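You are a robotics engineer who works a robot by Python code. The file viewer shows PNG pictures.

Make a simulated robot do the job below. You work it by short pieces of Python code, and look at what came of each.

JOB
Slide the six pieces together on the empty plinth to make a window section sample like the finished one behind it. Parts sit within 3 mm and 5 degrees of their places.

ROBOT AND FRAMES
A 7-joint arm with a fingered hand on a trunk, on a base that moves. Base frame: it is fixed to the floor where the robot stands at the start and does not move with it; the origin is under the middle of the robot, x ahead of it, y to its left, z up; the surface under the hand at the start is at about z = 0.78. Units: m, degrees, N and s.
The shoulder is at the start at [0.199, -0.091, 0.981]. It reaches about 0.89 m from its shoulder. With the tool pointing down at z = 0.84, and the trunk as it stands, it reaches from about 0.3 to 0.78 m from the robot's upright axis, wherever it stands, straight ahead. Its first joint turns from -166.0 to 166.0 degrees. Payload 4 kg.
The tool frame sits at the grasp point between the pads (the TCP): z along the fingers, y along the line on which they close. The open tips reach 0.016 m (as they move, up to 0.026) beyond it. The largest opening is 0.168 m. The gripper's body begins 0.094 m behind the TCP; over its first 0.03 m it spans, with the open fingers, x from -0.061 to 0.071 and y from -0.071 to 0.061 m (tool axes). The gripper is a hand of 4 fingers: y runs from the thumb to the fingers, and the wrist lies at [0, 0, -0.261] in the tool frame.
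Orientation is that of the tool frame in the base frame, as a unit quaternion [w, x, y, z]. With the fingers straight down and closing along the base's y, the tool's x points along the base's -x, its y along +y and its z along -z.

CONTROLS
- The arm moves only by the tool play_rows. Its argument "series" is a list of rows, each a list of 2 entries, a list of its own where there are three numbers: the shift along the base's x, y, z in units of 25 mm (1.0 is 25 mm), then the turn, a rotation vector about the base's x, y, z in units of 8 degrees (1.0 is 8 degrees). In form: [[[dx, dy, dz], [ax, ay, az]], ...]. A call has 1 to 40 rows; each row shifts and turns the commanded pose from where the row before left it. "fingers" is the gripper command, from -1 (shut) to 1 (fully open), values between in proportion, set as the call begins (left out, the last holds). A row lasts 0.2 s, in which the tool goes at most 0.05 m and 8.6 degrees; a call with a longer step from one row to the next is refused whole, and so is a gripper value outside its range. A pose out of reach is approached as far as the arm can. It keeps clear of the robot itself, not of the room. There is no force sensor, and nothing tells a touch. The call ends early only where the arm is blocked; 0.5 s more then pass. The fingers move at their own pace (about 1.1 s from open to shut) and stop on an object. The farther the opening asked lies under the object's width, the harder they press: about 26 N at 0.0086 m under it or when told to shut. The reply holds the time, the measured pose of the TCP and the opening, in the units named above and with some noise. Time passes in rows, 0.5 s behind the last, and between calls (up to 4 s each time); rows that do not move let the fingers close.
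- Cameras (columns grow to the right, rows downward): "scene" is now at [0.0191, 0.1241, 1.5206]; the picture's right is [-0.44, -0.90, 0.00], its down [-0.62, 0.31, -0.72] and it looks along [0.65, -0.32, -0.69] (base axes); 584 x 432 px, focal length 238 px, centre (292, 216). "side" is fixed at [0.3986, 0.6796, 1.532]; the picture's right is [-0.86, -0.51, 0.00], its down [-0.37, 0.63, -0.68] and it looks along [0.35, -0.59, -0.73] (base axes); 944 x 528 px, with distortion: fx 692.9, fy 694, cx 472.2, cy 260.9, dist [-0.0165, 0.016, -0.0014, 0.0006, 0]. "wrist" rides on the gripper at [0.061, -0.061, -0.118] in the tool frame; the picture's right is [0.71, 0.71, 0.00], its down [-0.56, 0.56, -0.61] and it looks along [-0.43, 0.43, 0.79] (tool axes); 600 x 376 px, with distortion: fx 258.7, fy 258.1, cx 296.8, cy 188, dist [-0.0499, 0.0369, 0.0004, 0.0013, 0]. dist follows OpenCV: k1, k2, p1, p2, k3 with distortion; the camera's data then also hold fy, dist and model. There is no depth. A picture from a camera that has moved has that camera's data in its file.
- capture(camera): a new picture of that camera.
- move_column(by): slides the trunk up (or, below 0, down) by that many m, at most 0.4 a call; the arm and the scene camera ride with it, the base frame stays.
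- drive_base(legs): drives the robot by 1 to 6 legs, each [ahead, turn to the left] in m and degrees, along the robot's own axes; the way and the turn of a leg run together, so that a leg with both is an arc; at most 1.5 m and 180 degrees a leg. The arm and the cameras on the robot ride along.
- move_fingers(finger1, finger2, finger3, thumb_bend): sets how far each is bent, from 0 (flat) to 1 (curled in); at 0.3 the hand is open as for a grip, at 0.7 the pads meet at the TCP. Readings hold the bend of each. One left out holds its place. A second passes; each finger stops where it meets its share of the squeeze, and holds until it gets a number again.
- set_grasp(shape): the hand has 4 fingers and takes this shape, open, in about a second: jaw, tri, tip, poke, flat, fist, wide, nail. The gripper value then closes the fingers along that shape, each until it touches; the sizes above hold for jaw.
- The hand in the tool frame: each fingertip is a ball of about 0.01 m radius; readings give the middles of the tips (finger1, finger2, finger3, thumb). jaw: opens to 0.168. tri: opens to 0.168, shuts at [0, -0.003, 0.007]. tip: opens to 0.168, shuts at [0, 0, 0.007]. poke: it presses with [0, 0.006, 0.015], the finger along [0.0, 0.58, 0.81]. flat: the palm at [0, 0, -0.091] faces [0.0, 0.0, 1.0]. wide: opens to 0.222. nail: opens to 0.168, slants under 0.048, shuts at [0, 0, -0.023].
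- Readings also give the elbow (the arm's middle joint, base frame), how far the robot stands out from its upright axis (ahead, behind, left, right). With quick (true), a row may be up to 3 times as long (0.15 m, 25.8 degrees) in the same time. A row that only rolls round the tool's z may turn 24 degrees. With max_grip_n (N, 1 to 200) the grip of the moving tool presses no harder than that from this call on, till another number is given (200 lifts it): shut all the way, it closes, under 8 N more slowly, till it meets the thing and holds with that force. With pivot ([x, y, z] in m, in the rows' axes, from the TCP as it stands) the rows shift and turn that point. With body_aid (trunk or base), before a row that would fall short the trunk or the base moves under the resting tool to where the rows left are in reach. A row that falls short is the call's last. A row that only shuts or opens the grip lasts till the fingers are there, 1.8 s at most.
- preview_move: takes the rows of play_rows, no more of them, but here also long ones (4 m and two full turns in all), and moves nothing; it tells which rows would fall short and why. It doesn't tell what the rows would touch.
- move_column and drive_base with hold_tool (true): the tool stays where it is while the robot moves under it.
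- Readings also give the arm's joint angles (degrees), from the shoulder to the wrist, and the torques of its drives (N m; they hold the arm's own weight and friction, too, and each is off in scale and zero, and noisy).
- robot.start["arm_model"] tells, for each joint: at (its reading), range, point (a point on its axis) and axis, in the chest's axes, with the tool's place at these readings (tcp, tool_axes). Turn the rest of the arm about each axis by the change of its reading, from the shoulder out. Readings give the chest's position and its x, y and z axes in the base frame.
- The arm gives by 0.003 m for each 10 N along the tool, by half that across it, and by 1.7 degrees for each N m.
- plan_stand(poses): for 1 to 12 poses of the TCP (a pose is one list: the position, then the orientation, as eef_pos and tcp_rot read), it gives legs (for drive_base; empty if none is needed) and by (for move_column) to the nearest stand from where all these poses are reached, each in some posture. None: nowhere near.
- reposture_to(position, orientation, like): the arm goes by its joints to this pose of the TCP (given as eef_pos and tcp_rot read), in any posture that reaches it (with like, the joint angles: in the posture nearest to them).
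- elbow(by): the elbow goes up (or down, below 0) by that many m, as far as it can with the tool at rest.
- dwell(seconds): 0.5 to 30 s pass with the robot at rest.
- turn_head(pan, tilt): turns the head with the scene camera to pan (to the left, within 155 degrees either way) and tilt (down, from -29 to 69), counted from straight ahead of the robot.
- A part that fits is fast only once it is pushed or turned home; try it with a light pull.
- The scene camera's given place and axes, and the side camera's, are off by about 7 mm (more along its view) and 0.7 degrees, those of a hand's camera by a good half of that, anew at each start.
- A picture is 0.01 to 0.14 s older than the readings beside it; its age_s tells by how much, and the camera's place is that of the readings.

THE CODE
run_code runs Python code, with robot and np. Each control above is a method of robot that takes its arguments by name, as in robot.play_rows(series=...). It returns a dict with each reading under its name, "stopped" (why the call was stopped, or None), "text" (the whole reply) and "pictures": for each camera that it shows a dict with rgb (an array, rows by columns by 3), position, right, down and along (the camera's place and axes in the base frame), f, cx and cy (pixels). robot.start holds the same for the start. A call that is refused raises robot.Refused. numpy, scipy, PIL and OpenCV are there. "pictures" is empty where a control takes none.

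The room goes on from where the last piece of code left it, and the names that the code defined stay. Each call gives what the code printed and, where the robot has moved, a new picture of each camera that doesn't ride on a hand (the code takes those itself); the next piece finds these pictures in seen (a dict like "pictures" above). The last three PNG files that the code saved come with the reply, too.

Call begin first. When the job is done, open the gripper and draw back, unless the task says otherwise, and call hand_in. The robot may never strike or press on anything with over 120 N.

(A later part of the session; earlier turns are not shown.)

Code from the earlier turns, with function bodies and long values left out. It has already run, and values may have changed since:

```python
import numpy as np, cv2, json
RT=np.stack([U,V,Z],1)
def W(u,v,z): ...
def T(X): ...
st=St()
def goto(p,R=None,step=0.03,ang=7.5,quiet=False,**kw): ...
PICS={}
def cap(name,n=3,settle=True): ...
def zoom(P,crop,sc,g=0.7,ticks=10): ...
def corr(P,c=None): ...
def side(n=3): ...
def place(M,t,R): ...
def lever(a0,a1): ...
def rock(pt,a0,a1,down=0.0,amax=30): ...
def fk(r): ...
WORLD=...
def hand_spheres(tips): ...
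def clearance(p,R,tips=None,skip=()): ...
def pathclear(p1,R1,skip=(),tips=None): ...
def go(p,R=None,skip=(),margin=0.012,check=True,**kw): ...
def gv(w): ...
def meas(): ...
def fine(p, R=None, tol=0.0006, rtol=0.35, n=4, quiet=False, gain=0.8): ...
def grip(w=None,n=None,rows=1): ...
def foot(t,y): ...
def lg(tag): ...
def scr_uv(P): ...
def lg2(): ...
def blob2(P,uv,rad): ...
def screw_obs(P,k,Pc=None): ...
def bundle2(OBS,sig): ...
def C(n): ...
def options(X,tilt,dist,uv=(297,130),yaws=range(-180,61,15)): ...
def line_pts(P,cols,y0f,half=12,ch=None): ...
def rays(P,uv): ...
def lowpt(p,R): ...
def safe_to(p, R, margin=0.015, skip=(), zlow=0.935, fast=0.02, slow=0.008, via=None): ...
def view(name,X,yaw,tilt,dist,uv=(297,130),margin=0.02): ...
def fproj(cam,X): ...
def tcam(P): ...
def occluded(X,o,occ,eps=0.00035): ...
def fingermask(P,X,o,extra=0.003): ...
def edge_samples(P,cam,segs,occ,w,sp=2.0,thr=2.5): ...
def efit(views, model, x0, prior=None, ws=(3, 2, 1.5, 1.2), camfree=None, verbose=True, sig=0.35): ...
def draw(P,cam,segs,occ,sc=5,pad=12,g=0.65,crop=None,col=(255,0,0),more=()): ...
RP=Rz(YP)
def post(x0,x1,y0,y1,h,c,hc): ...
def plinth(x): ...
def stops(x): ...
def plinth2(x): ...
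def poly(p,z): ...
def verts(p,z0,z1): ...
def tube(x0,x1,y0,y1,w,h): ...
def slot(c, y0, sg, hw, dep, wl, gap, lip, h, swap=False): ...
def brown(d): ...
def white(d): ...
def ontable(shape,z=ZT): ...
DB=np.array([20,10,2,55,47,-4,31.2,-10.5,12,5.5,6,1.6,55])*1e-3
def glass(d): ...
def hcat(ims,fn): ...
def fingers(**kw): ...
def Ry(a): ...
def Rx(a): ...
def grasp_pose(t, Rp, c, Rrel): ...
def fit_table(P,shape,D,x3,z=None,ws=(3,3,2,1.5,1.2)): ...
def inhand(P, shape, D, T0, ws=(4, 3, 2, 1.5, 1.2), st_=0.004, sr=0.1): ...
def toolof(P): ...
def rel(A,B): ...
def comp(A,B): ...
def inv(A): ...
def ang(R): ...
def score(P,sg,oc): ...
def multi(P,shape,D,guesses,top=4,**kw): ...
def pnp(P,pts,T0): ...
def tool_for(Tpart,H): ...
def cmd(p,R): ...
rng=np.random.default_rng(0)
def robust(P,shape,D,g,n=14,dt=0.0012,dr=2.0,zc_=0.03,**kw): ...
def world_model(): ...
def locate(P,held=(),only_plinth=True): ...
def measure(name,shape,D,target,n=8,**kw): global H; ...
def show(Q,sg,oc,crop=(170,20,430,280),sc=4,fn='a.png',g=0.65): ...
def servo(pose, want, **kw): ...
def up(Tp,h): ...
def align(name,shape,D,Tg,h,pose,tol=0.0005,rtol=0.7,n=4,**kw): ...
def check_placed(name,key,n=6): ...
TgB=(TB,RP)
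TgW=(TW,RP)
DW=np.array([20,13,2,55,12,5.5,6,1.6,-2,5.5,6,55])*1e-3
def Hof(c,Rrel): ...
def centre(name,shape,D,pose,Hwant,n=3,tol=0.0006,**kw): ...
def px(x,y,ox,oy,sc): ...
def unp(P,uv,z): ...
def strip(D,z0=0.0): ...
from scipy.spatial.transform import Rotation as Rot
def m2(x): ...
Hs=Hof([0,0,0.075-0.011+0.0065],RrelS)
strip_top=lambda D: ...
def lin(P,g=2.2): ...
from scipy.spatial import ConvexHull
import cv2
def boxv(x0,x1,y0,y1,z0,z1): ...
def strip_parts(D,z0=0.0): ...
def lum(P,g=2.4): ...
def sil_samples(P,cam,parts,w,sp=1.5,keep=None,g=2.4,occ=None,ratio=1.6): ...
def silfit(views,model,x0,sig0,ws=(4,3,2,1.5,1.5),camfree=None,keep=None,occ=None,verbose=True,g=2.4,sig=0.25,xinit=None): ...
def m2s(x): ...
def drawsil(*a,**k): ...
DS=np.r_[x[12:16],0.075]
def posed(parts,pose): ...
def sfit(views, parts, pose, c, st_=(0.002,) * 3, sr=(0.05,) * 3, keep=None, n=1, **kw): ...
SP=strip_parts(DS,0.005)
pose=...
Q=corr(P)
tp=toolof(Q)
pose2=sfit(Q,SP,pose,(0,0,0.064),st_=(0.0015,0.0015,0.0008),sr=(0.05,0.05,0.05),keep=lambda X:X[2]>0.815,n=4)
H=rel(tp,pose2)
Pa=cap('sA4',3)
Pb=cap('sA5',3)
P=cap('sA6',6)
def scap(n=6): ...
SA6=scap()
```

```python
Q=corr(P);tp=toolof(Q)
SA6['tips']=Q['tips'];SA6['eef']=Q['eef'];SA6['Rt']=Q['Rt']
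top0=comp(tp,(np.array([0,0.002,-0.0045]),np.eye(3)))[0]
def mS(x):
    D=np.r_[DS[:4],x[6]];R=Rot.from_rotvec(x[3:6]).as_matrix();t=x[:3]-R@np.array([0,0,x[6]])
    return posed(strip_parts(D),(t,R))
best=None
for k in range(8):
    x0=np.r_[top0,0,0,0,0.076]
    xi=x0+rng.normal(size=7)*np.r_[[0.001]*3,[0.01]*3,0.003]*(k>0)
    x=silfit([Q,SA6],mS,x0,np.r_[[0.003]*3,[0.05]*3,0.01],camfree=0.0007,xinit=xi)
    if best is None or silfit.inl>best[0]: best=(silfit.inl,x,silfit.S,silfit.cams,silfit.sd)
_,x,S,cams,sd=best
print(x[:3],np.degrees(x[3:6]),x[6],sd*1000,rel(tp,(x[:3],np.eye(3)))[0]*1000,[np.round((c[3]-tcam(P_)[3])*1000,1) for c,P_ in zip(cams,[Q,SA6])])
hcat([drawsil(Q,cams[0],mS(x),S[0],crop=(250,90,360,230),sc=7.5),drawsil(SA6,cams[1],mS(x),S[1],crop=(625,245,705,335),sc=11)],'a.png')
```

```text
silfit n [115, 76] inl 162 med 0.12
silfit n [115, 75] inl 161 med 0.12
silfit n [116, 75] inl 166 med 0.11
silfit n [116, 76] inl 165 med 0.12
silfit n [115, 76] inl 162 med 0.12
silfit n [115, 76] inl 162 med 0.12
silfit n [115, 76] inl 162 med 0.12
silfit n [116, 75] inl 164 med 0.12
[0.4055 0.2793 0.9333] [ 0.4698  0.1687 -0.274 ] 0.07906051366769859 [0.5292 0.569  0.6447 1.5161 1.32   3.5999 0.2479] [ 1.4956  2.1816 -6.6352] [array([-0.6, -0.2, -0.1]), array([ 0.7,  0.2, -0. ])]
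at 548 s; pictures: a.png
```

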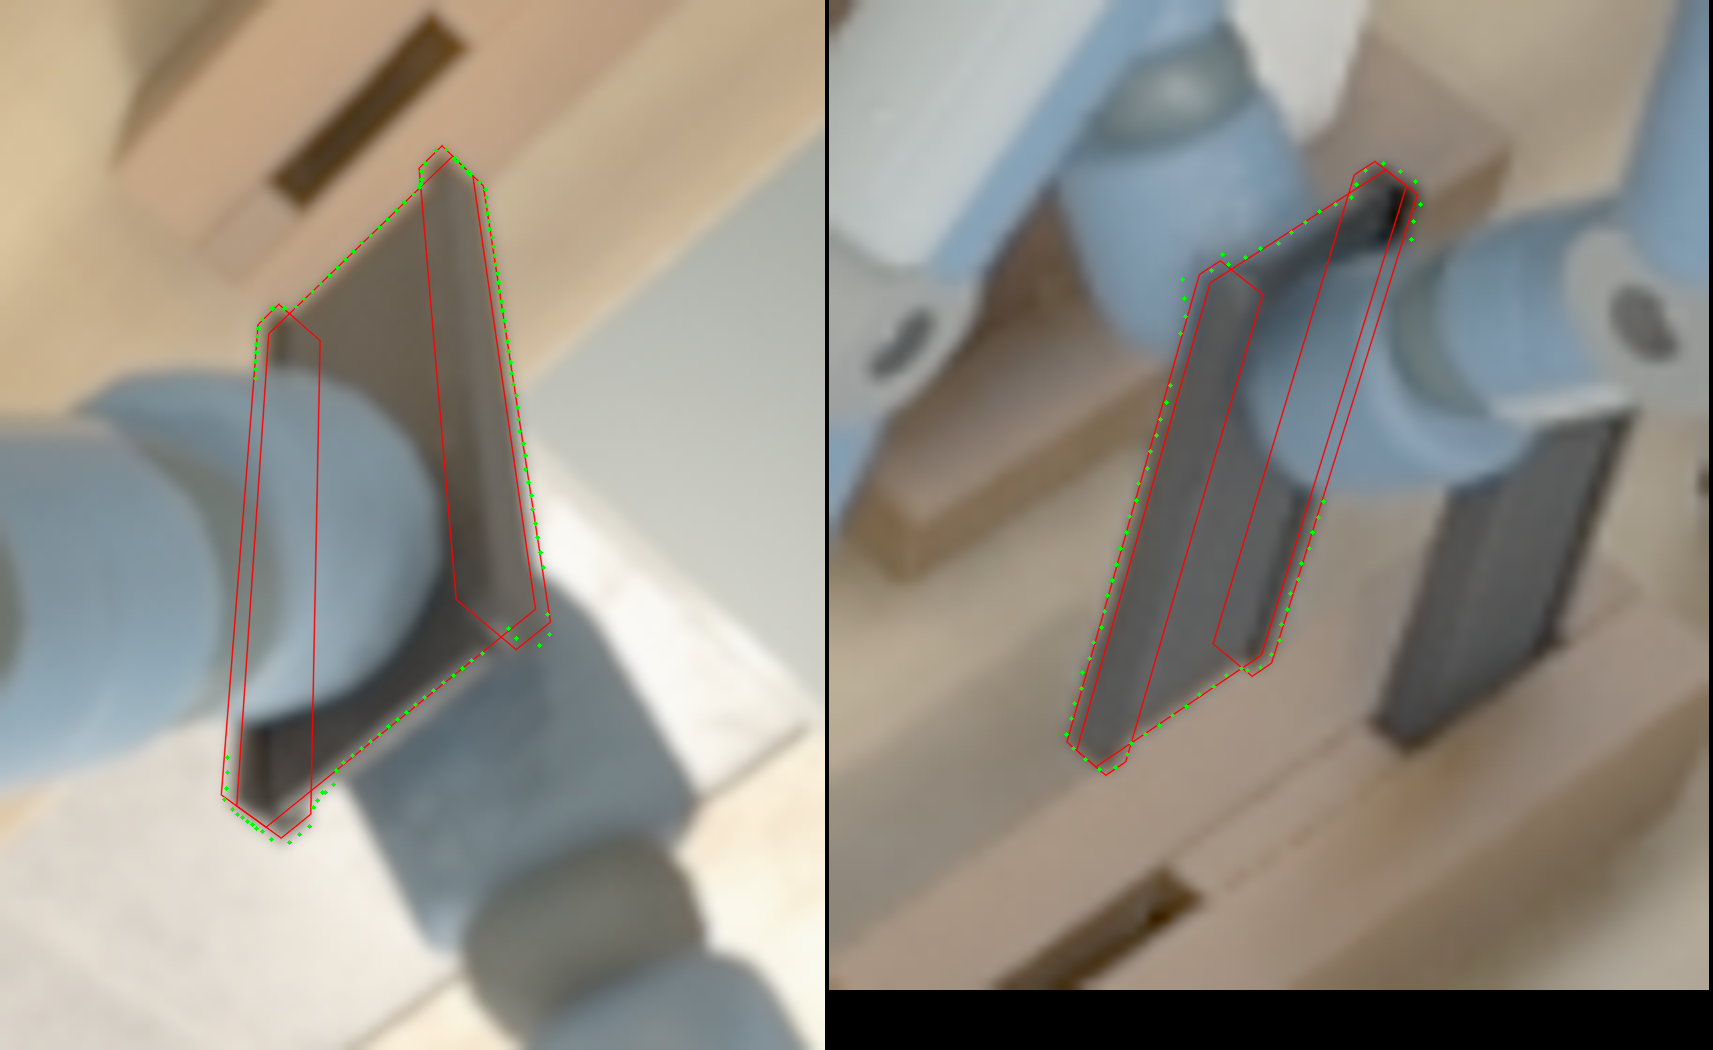

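```python
DS[4]=0.0792
SP=strip_parts(DS)
Rs=Rot.from_rotvec(x[3:6]).as_matrix()
poseS=(x[:3]-Rs@np.array([0,0,DS[4]]),Rs)
tpc=(tp[0]+(cams[0][3]-tcam(Q)[3]),tp[1])
H=rel(tpc,poseS);print(H[0]*1000)
mid=(TgB[0]+TgB[1]@np.array([0,-0.010,0])+TgW[0]+TgW[1]@np.array([0,0.013,0]))/2
TgS1=(mid+RP@np.array([-0.012,0,0]),RP);TgS2=(mid+RP@np.array([0.012,0,0]),RP)
print(TgS1[0],TgS2[0],DB)
go(st.p+np.array([0,0,0.025]),st.R,step=0.008)
p,R=cmd(*tool_for(up(TgS1,0.085),H))
go(p,R,step=0.01)
p,R=cmd(*tool_for(up(TgS1,0.066),H))
go(p,R,step=0.005)
P=cap('sA7',6);SA7=scap()
hcat([zoom(P,(240,90,370,230),7,g=0.5),zoom(SA7,(480,265,590,395),8,g=0.5)],'a.png')
```

```text
[ 0.2065  1.5844 72.4868]
[0.4426 0.4355 0.794 ] [0.4666 0.4355 0.794 ] [ 0.02    0.01    0.002   0.055   0.047  -0.004   0.0312 -0.0105  0.012   0.0055  0.006   0.0016  0.055 ]
 t 549.5 uvz [0.4066 0.2822 0.9518] err mm [0.2 0.6 0.2] rot [-0.1  0.1  0.5] w 0.0001 stop None
 t 553.0 uvz [0.4415 0.4364 0.9517] err mm [-2.2  0.5  0.8] rot [-0.1  0.2  0.4] w 0.0001 stop None
 t 554.1 uvz [0.443  0.4361 0.9325] err mm [-0.7  0.3  0.6] rot [-0.1  0.2  0.4] w 0.0001 stop None
at 555 s; pictures: scene, side, a.png
```

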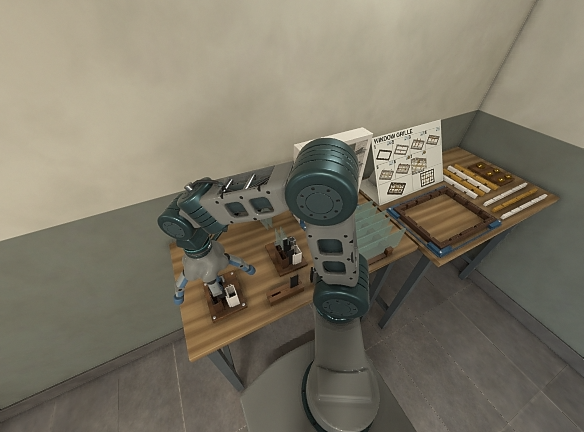

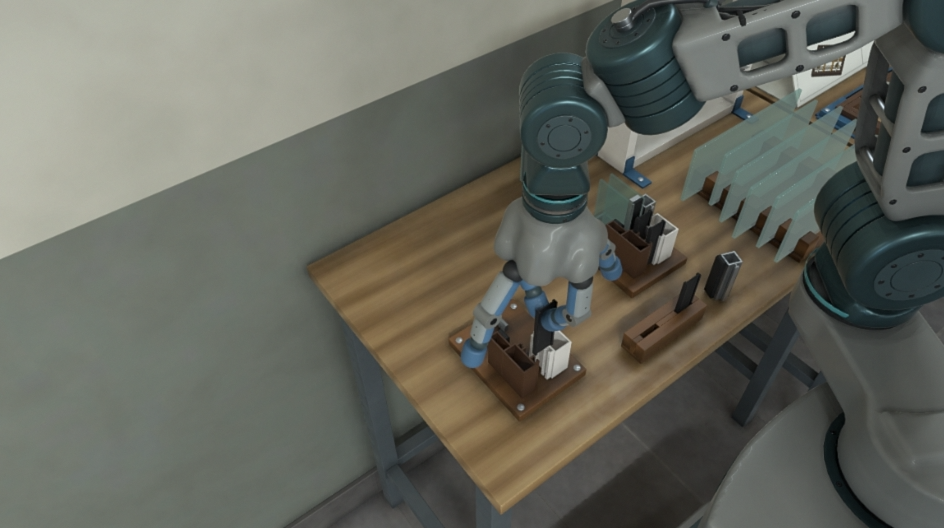

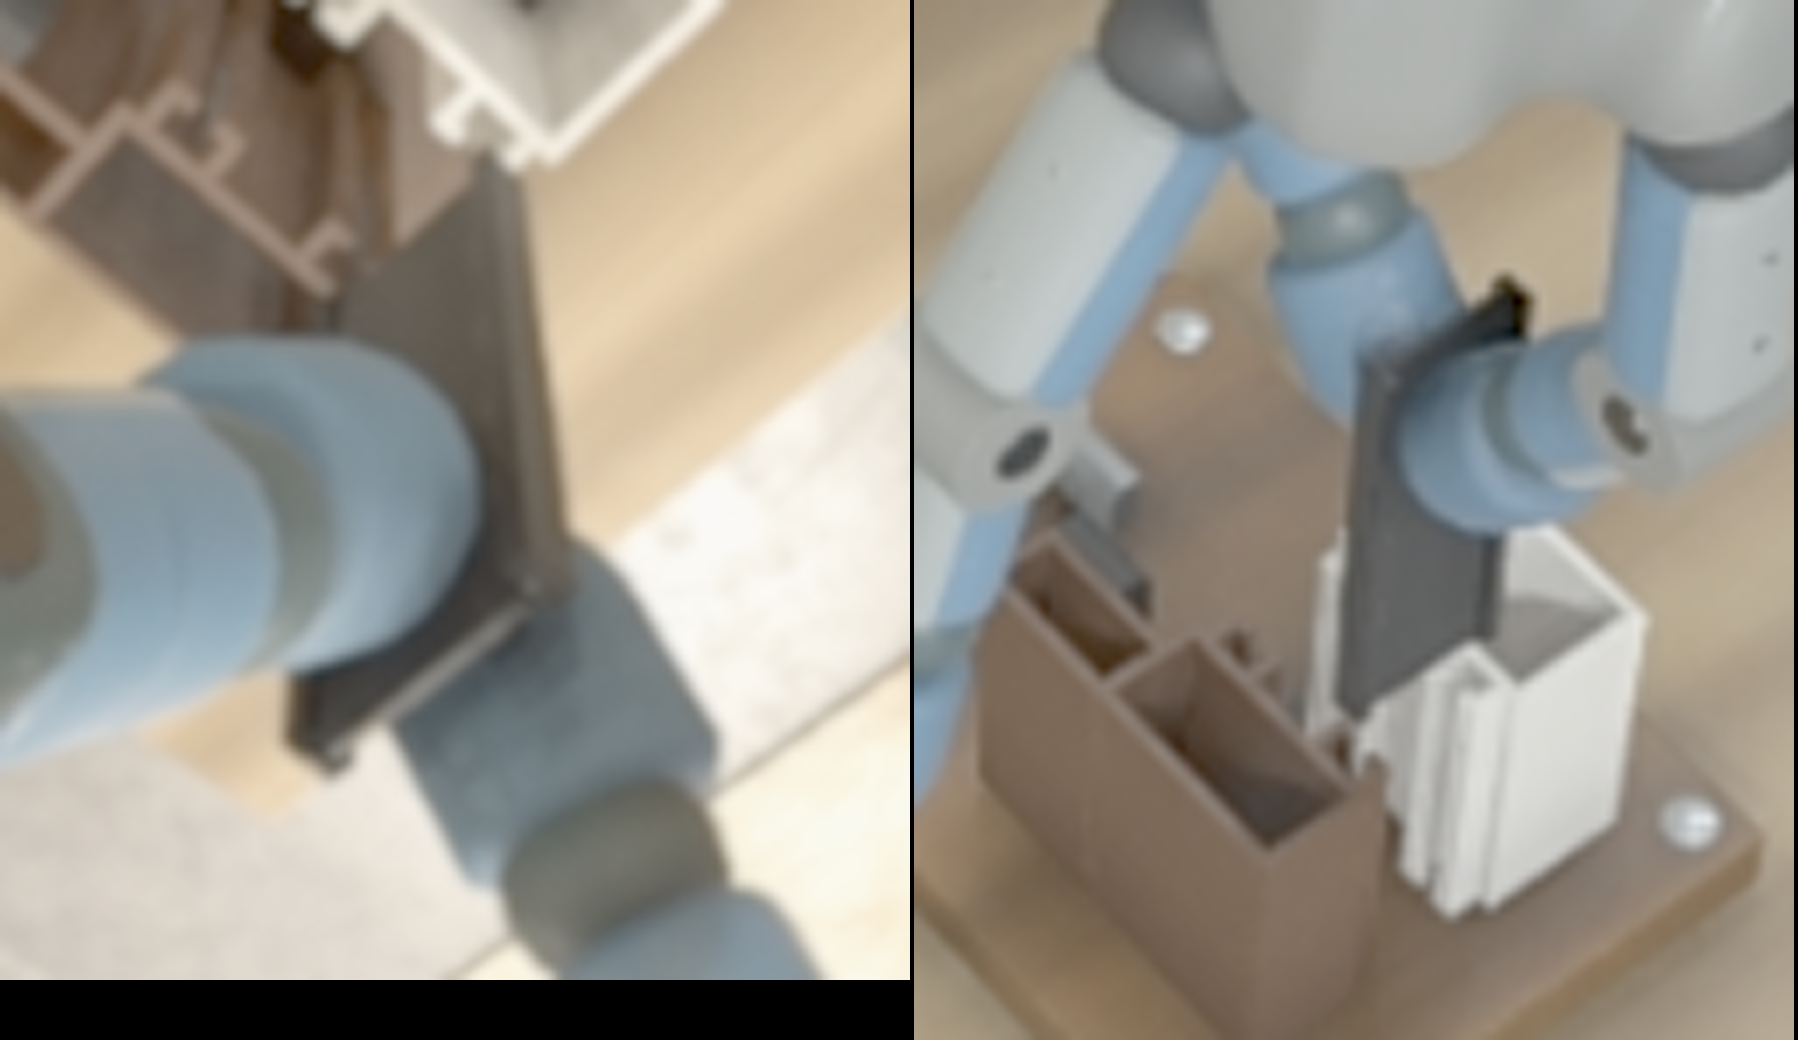

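```python
M0=(mid+np.array([0,0,0.055]),RP)
def shift_boxes(B,t): return [(b[0]+t[0],b[1]+t[0],b[2]+t[1],b[3]+t[1],b[4]+t[2],b[5]+t[2]) for b in B]
def pair_shape(held=(),dB=(0,0,0),dW=(0,0,0)):
    def f(D):
        E=[];B=[]
        for sh,D_,Tg,d in ((brown,DB,TgB,dB),(white,DW,TgW,dW)):
            e,b=sh(D_);t=rel(M0,Tg)[0]+np.array(d)
            E.append(np.array(e)+t);B+=shift_boxes(b,t)
        for parts in held:
            for V in parts:
                L=(V-M0[0])@M0[1];lo=L.min(0)-0.0008;hi=L.max(0)+0.0008
                B.append((lo[0],hi[0],lo[1],hi[1],lo[2],hi[2]))
        return np.concatenate(E),B
    return f
def moved(P,Tc):
    # apply the table-frame rigid motion Tc to the camera (and hand) of picture P
    Q=dict(P);t,R=Tc;Rb=RT@R@RT.T
    f=lambda X: W(*(R@T(np.array(X))+t))
    Q['position']=f(P['position'])
    for k in ('right','down','along'): Q[k]=Rb@np.array(P[k])
    if 'eef' in P and P['rgb'].shape[1]==600: Q['eef']=f(P['eef']);Q['Rt']=Rb@P['Rt']
    return Q
import contextlib,io
def loc2(P,held=(),n=6,g=2.4,st_=0.0012,sr=0.003,shape=None):
    Lp=lin(P,g);sh=shape or pair_shape(held);best=None
    for k in range(n):
        T0=(M0[0]+(rng.normal(size=3)*0.0009 if k else 0),M0[1])
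        with contextlib.redirect_stdout(io.StringIO()):
            po,sg,oc=inhand(Lp,sh,np.zeros(0),T0,ws=(2,1.5,1.2,1.2),st_=st_*2,sr=sr)
            sc=score(Lp,sg,oc)
        sc=sc[0] if isinstance(sc,tuple) else sc
        if best is None or sc>best[0]: best=(sc,po)
    with contextlib.redirect_stdout(io.StringIO()):
        po,sg,oc=inhand(Lp,sh,np.zeros(0),best[1],ws=(1.2,1.2),st_=st_*2,sr=sr)
    e=rel(M0,po);print('loc2 score',best[0],'shift',np.round(e[0]*1000,2),ang(e[1]))
    return moved(P,comp(M0,inv(po)))
def addhand(S,Q):
    S=dict(S)
    for k in ('tips','eef','Rt'): S[k]=Q[k]
    return S
Q=corr(P);S7=addhand(SA7,Q)
g0=comp(toolof(Q),H)
Q2=loc2(Q,[posed(SP,g0)]);S2=loc2(S7,[posed(SP,g0)])
g0=comp(toolof(Q2),H)
pose=sfit([Q2,S2],SP,g0,(0,0,0.01),n=5,camfree=0.00015)
e=rel(TgS1,pose);print('strip - target',np.round(e[0]*1000,2),ang(e[1]),sfit.sd*1000)
def dr2(P,i,pose,crop,sc,parts=None):
    E,B=pair_shape()(None);parts=parts or SP
    im=draw(P,sfit.cams[i],place(E,*M0),[(M0[0],M0[1],pair_shape([posed(parts,pose)])(None)[1])],sc,crop=crop,g=0.5,col=(0,90,255))
    im=np.array(im).copy()
    tr=lambda q:((q+0.5-np.array(crop[:2]))*sc-0.5)
    for V in posed(parts,pose):
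        q=fproj(sfit.cams[i],V);h=ConvexHull(q)
        cv2.polylines(im,[np.round(tr(q[h.vertices])*16).astype(np.int32)],True,(255,0,0),1,cv2.LINE_AA,4)
    for q in tr(sfit.S[i][1]): cv2.circle(im,(int(round(q[0])),int(round(q[1]))),2,(0,255,0),-1)
    return im
hcat([dr2(Q2,0,pose,(240,70,350,210),8),dr2(S2,1,pose,(490,295,580,395),11)],'a.png')
```

```text
loc2 score 344.0675869925359 shift [-0.71 -1.57  0.8 ] [ 0.2  -0.01 -0.07]
loc2 score 134.76759386631957 shift [-1.2   0.48  0.66] [ 0.02 -0.01 -0.  ]
sfit inl 137 of [94, 69] med 0.12
strip - target [-0.16  0.03 66.63] [ 0.15  1.57 -0.71] [0.1253 0.1271 0.2078 1.3828 1.1597 5.0503]
at 555 s; pictures: a.png
```

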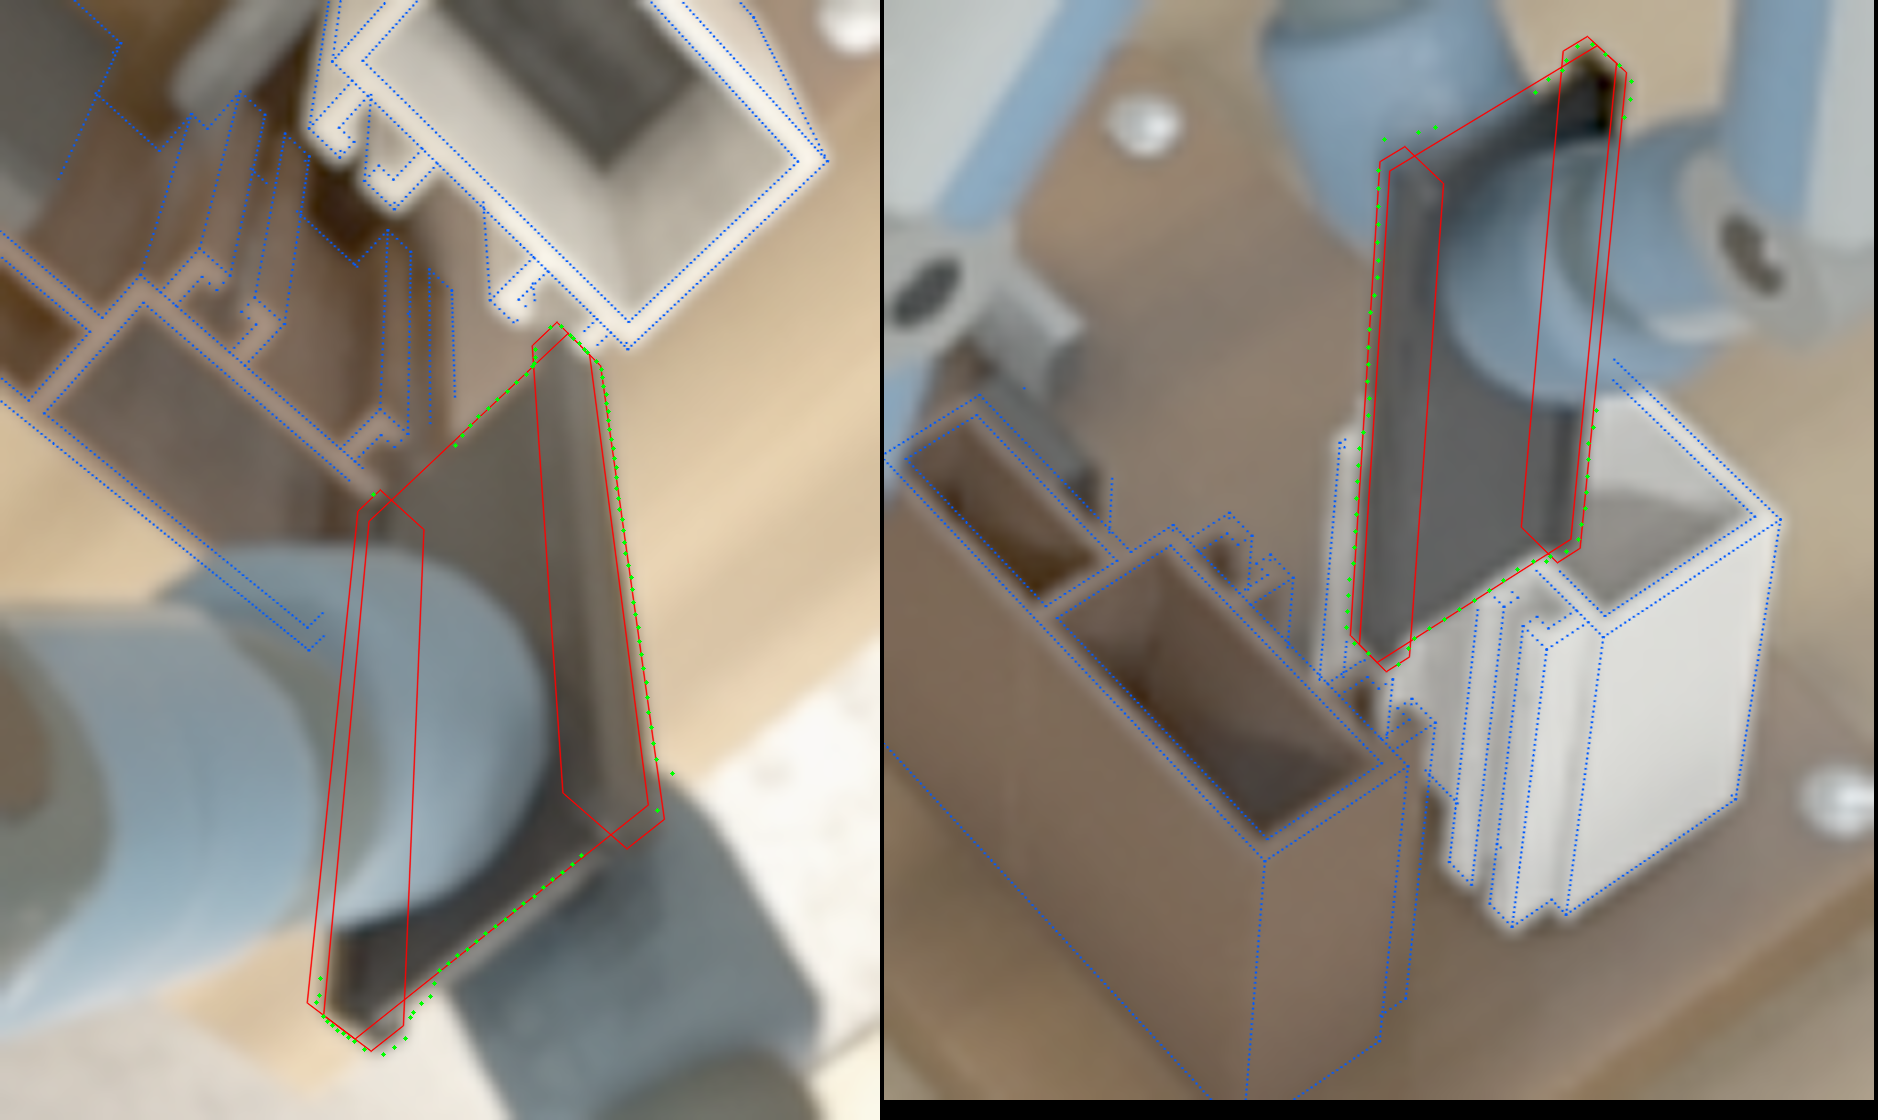

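```python
def keeper(g0):
    def k(X):
        L=g0[1].T@(X-g0[0])
        return not (L[2]>DS[4]-0.003 and L[1]<0.0095)
    return k
def smeas(name,Tg,n=4,draw_=None,parts=None,keepf=keeper):
    global H
    parts=parts or SP
    P=cap(name,5);S=scap(5);Q=corr(P);S=addhand(S,Q);PICS[name+'_side']=S
    g0=comp(toolof(Q),H)
    held=[posed(parts,g0)]+EXTRA
    Q2=loc2(Q,held,n=5);S2=loc2(S,held,n=4)
    tp=toolof(Q2);g0=comp(tp,H)
    S2=addhand(S2,Q2)
    pose=sfit([Q2,S2],parts,g0,(0,0,0.06),n=n,camfree=0.00015,keep=keepf(g0) if keepf else None,occ=OCC)
    H=rel(tp,pose);e=rel(Tg,pose)
    print('H',np.round(H[0]*1000,1),'| part - target mm',np.round(e[0]*1000,2),'deg',ang(e[1]))
    smeas.last=(Q2,S2,pose)
    return pose
def sshow(fn='a.png',c1=(240,70,350,210),c2=(490,295,580,395),parts=None):
    Q2,S2,pose=smeas.last
    hcat([dr2(Q2,0,pose,c1,880/(c1[2]-c1[0]),parts),dr2(S2,1,pose,c2,990/(c2[2]-c2[0]),parts)],fn)
EXTRA=[]
OCC=[(M0[0],M0[1],[tuple(np.array(b)+np.array([-1,1,-1,1,0,0])*0.0002) for b in pair_shape()(None)[1]])]
pose=sfit([Q2,S2],SP,g0,(0,0,0.01),n=5,camfree=0.00015,keep=keeper(g0))
e=rel(TgS1,pose);print('strip - target',np.round(e[0]*1000,2),ang(e[1]),sfit.sd*1000)
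H=rel(toolof(Q2),pose)
servo(pose,up(TgS1,0.0585),step=0.003)
pose=smeas('sA8',TgS1);sshow()
```

```text
sfit inl 121 of [75, 57] med 0.12
strip - target [-0.18  0.09 66.19] [-0.28  0.82 -0.24] [0.126  0.129  0.2483 2.0067 2.4096 5.2399]
loc2 score 336.3373253812215 shift [ 0.22 -1.33  1.61] [ 0.07 -0.06 -0.18]
loc2 score 114.87361198864016 shift [-1.22  0.49  0.94] [ 0.04  0.01 -0.03]
sfit inl 105 of [77, 52] med 0.11
H [ 0.3  2.3 72.1] | part - target mm [-0.4  -0.14 57.95] deg [-0.17  0.15  0.54]
at 556 s; pictures: scene, side, a.png
```

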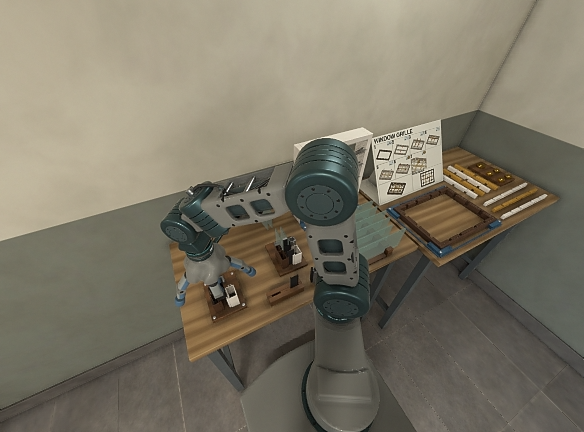

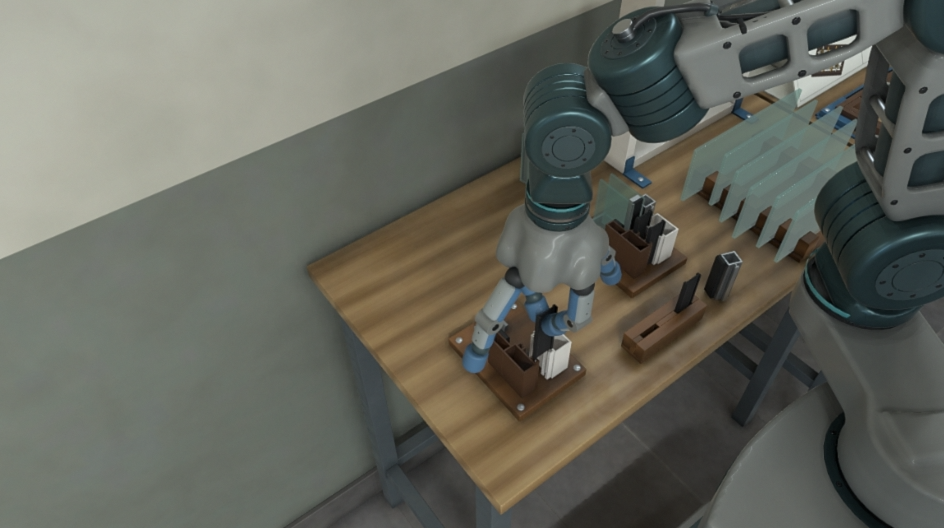

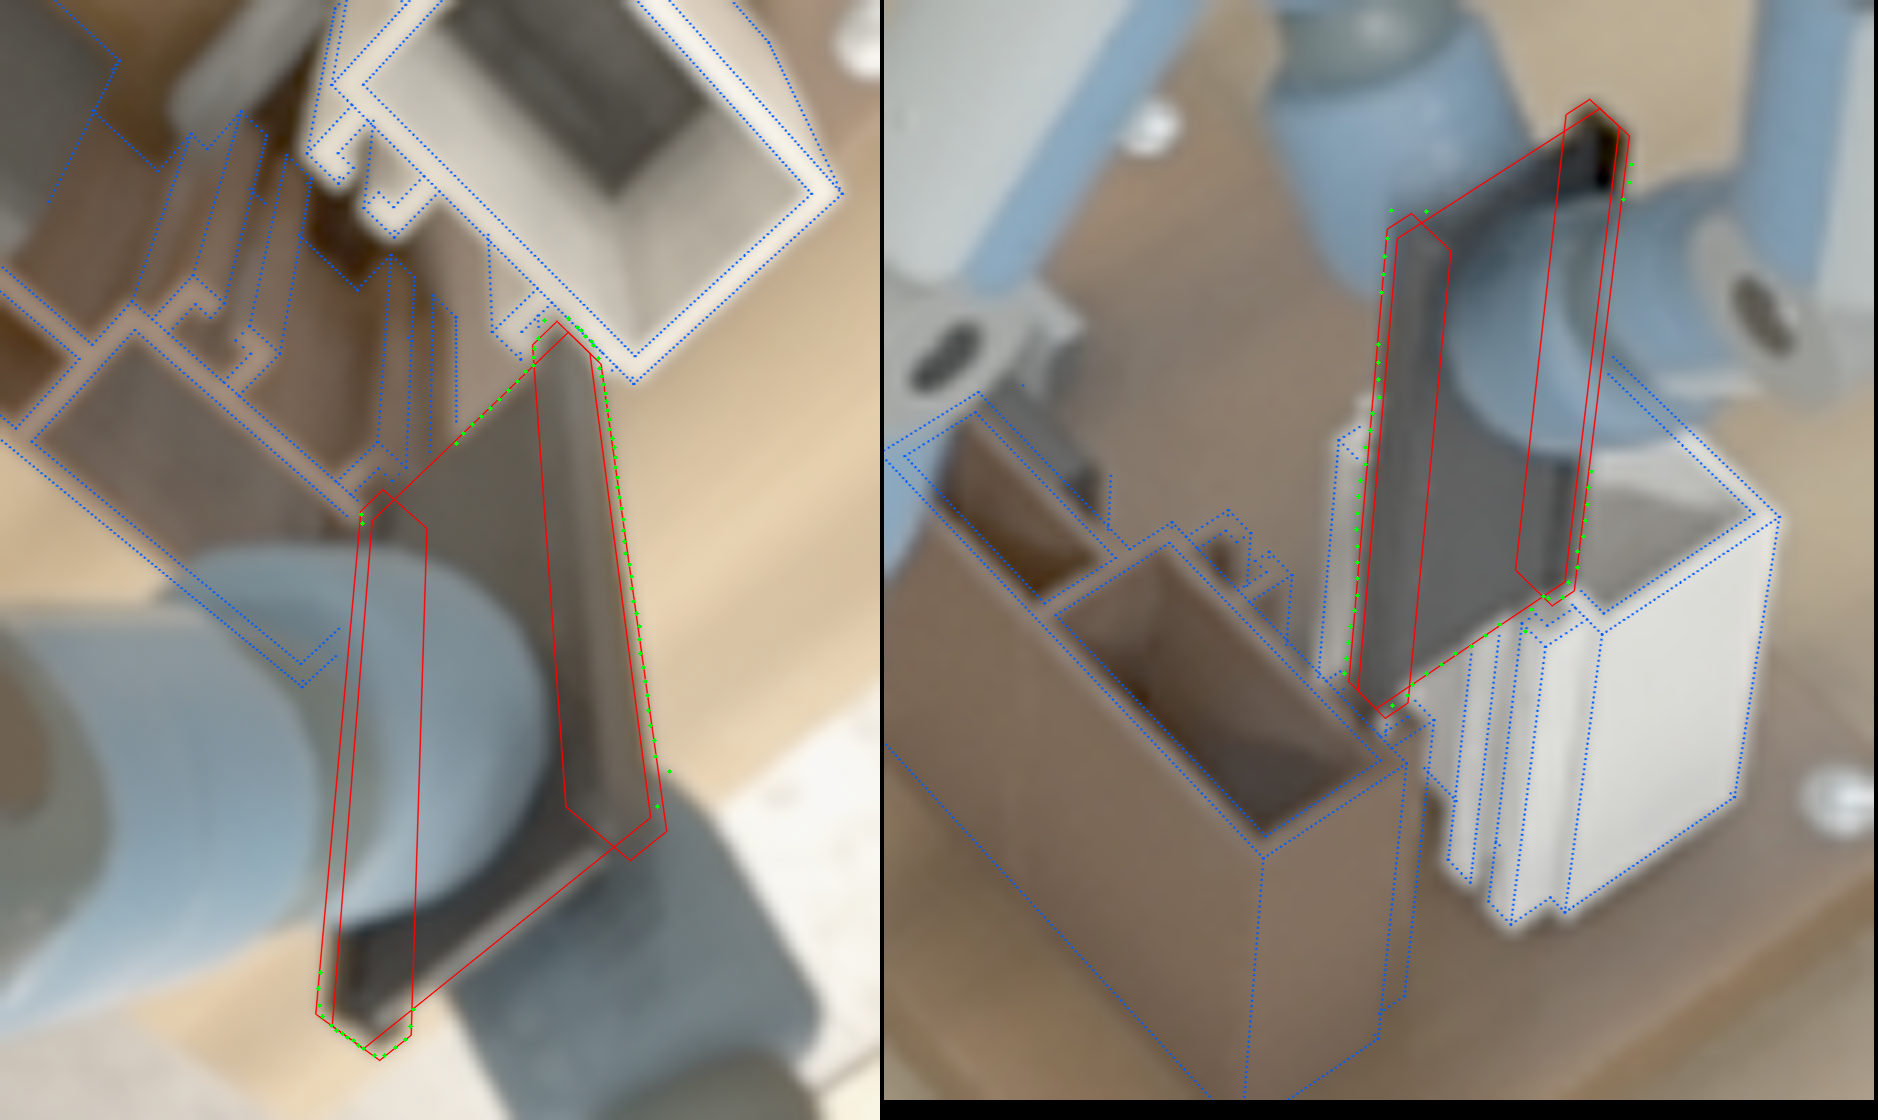

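```python
def nudge(pose,Tg,h,gain=1.0,step=0.001):
    e=rel(Tg,pose);d=Tg[1]@np.array([-e[0][0]*gain,-e[0][1]*gain,h-e[0][2]])
    goto(st.p+RT@d,st.R,step=step,quiet=True)
for i in range(4):
    nudge(pose,TgS1,0.0567)
    pose=smeas('sA9',TgS1);e=rel(TgS1,pose)
    if np.abs(e[0][:2]).max()<0.0003: break
sshow('a.png')
if np.abs(e[0][:2]).max()<0.0003:
    goto(st.p+np.array([0,0,-0.005]),st.R,step=0.001)
    pose=smeas('sA10',TgS1);sshow('b.png')
```

```text
loc2 score 332.184400502195 shift [ 0.52 -1.16  1.56] [ 0.21 -0.07 -0.16]
loc2 score 115.1639993999947 shift [-0.56 -0.28 -0.22] [ 0.12  0.03 -0.06]
sfit inl 99 of [76, 52] med 0.13
H [ 0.1  2.3 72.3] | part - target mm [-0.41  0.01 56.65] deg [-0.19  0.13  0.36]
loc2 score 329.6933496828318 shift [ 0.21 -0.75  1.02] [ 0.16 -0.02 -0.16]
loc2 score 111.10189732723322 shift [-1.34  0.59  0.96] [ 0.02 -0.04  0.02]
sfit inl 119 of [78, 54] med 0.12
H [ 0.4  2.1 72. ] | part - target mm [ 0.69 -0.65 56.83] deg [-0.22  0.12  0.68]
loc2 score 340.2460810738928 shift [ 0.64 -2.26  0.4 ] [ 0.1  -0.11 -0.2 ]
loc2 score 114.9123312524101 shift [-1.49  0.8   1.35] [ 0.01 -0.   -0.  ]
sfit inl 99 of [74, 50] med 0.12
H [ 0.3  2.2 72. ] | part - target mm [-0.27 -0.04 56.69] deg [-0.13  0.17  0.39]
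 t 560.9 uvz [0.4417 0.436  0.9197] err mm [-1.3 -0.2  1.8] rot [0.1 0.4 0.7] w 0.0001 stop None
loc2 score 354.1626065617491 shift [ 1.12 -1.12  1.36] [ 0.13 -0.07 -0.16]
loc2 score 97.13166252552159 shift [-1.24  0.6   0.24] [-0.04 -0.03  0.03]
sfit inl 104 of [73, 44] med 0.13
H [ 0.4  2.1 71.7] | part - target mm [ 0.02  0.07 52.22] deg [-0.01  0.26  0.25]
at 562 s; pictures: scene, side, a.png, b.png
```

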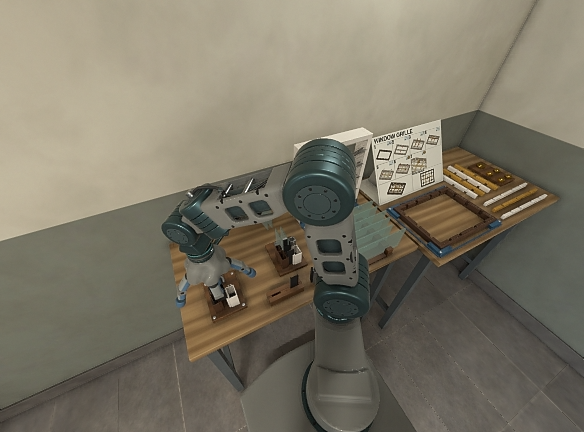

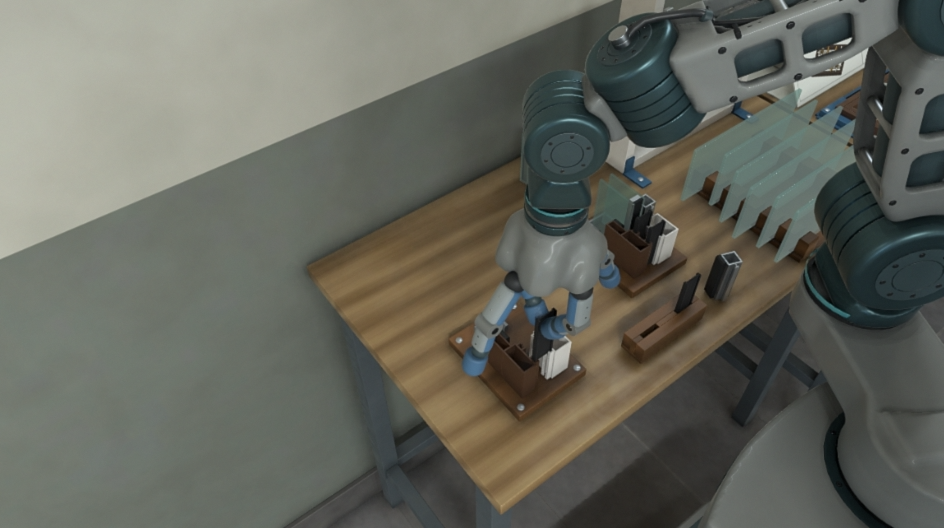

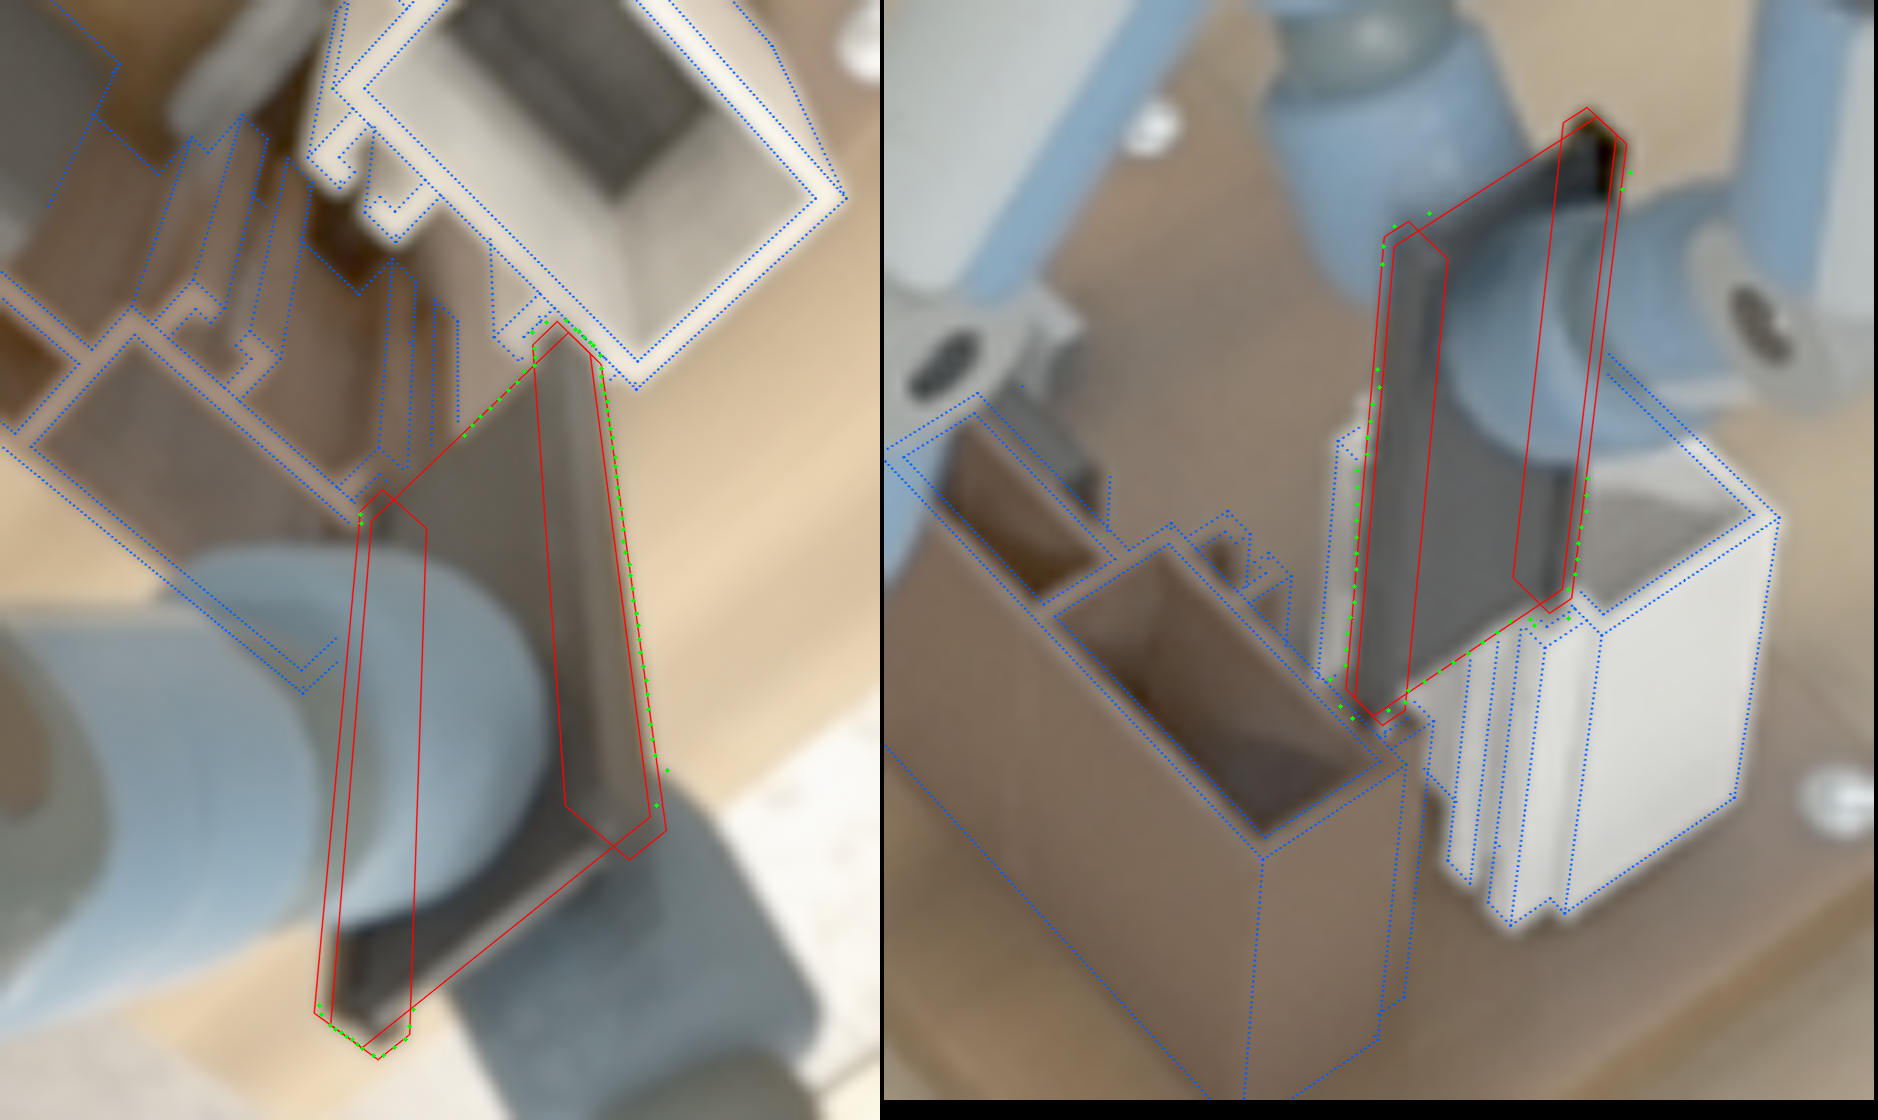

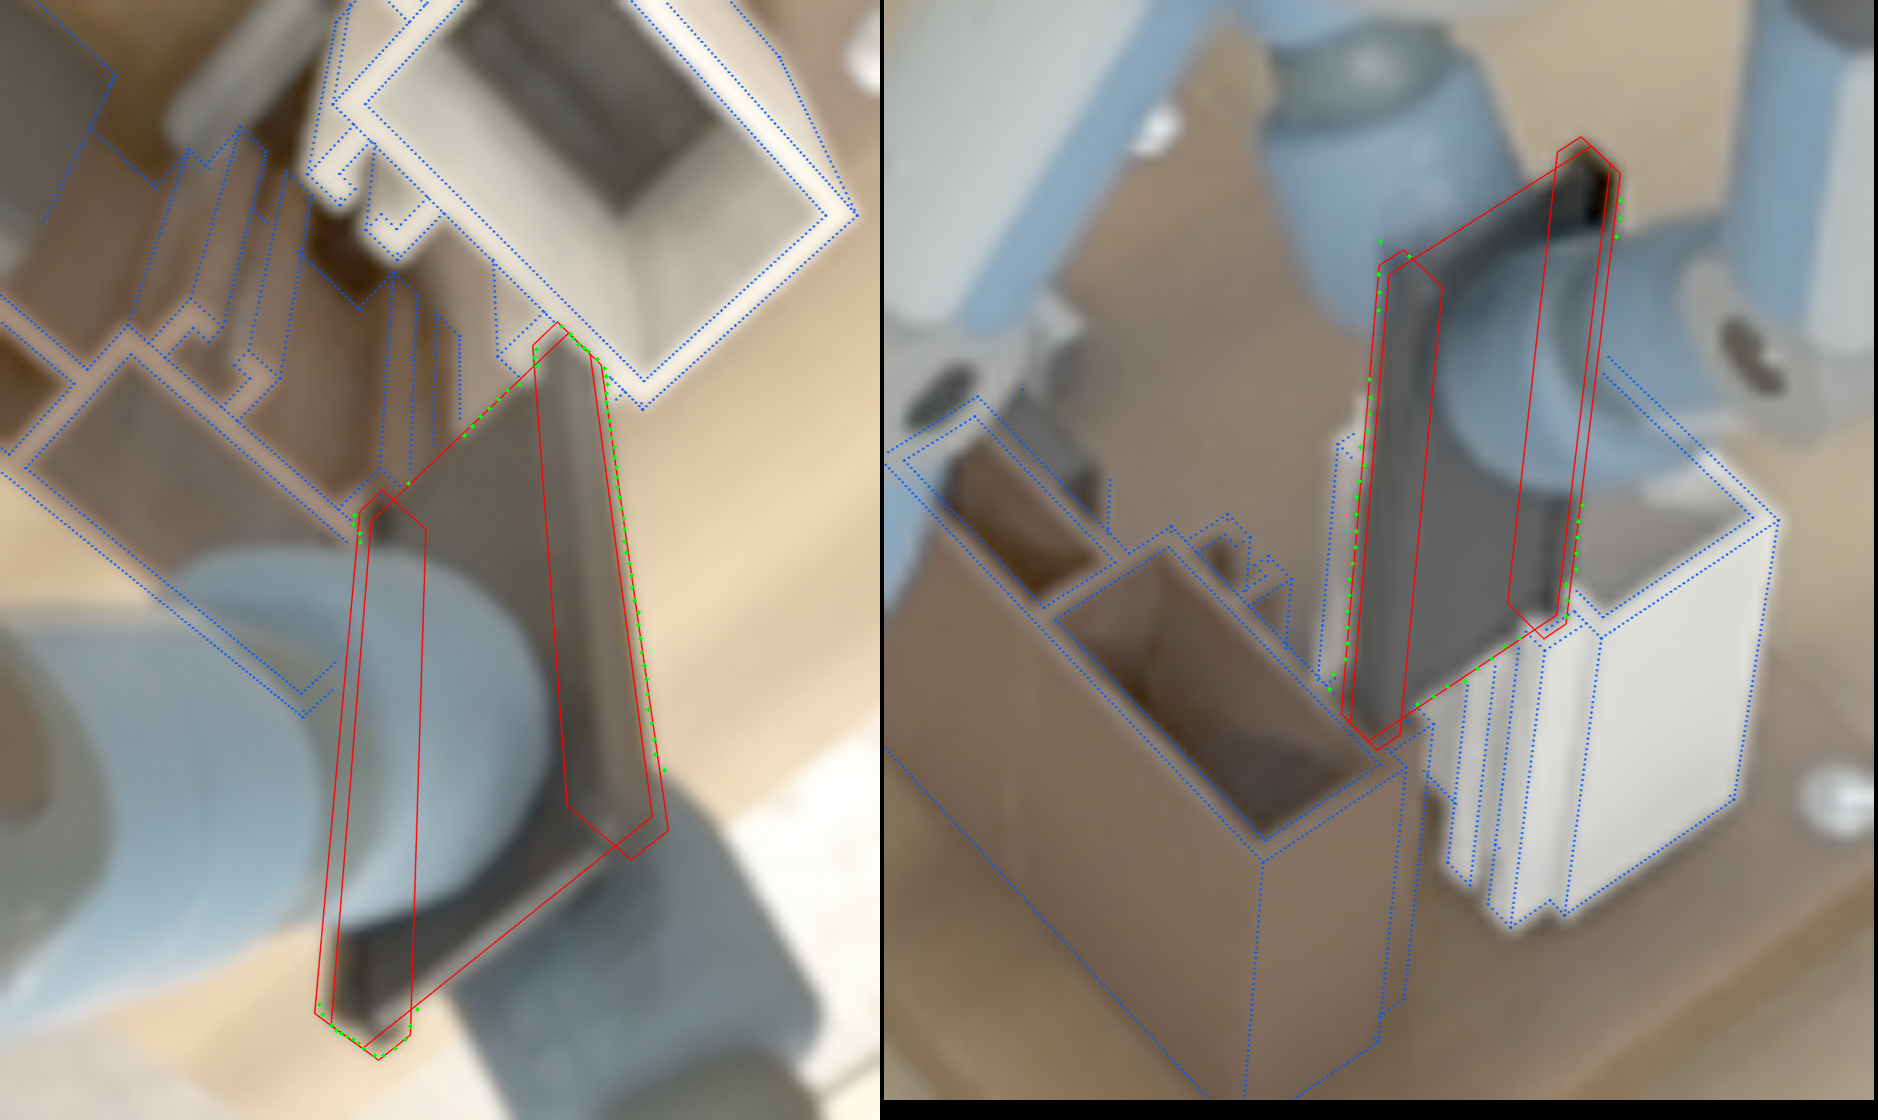

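```python
goto(st.p+np.array([0,0,-0.012]),st.R,step=0.002)
pose=smeas('sA11',TgS1);sshow('a.png')
e=rel(TgS1,pose)
if e[0][2]<0.042:
    goto(st.p+np.array([0,0,-0.018]),st.R,step=0.002)
    pose=smeas('sA12',TgS1);sshow('b.png',c1=(240,90,370,255))
```

```text
t 563.0 uvz [0.4412 0.436  0.9071] err mm [-1.8 -0.1  1.2] rot [-0.1  0.4  0.7] w 0.0001 stop None
loc2 score 368.470241737896 shift [-0.   -1.91  1.13] [ 0.18 -0.07 -0.22]
loc2 score 89.27600104205008 shift [-1.1   0.55 -0.24] [-0.09 -0.01  0.07]
sfit inl 72 of [51, 31] med 0.11
H [ 0.4  1.7 71.7] | part - target mm [-0.13  0.46 40.56] deg [-0.01  0.01  0.71]
 t 565.7 uvz [0.4418 0.4365 0.8888] err mm [-1.2  0.3  0.9] rot [-0.1  0.4  0.7] w 0.0001 stop None
loc2 score 349.6742066034452 shift [ 0.96 -1.81  0.6 ] [ 0.1  -0.13 -0.29]
loc2 score 60.352115954105656 shift [-0.45 -0.34 -0.54] [ 0.06  0.01 -0.05]
sfit inl 56 of [42, 21] med 0.11
H [-0.1  1.8 72.3] | part - target mm [-0.01  0.43 21.78] deg [ 0.07 -0.35 -0.17]
at 566 s; pictures: scene, side, a.png, b.png
```

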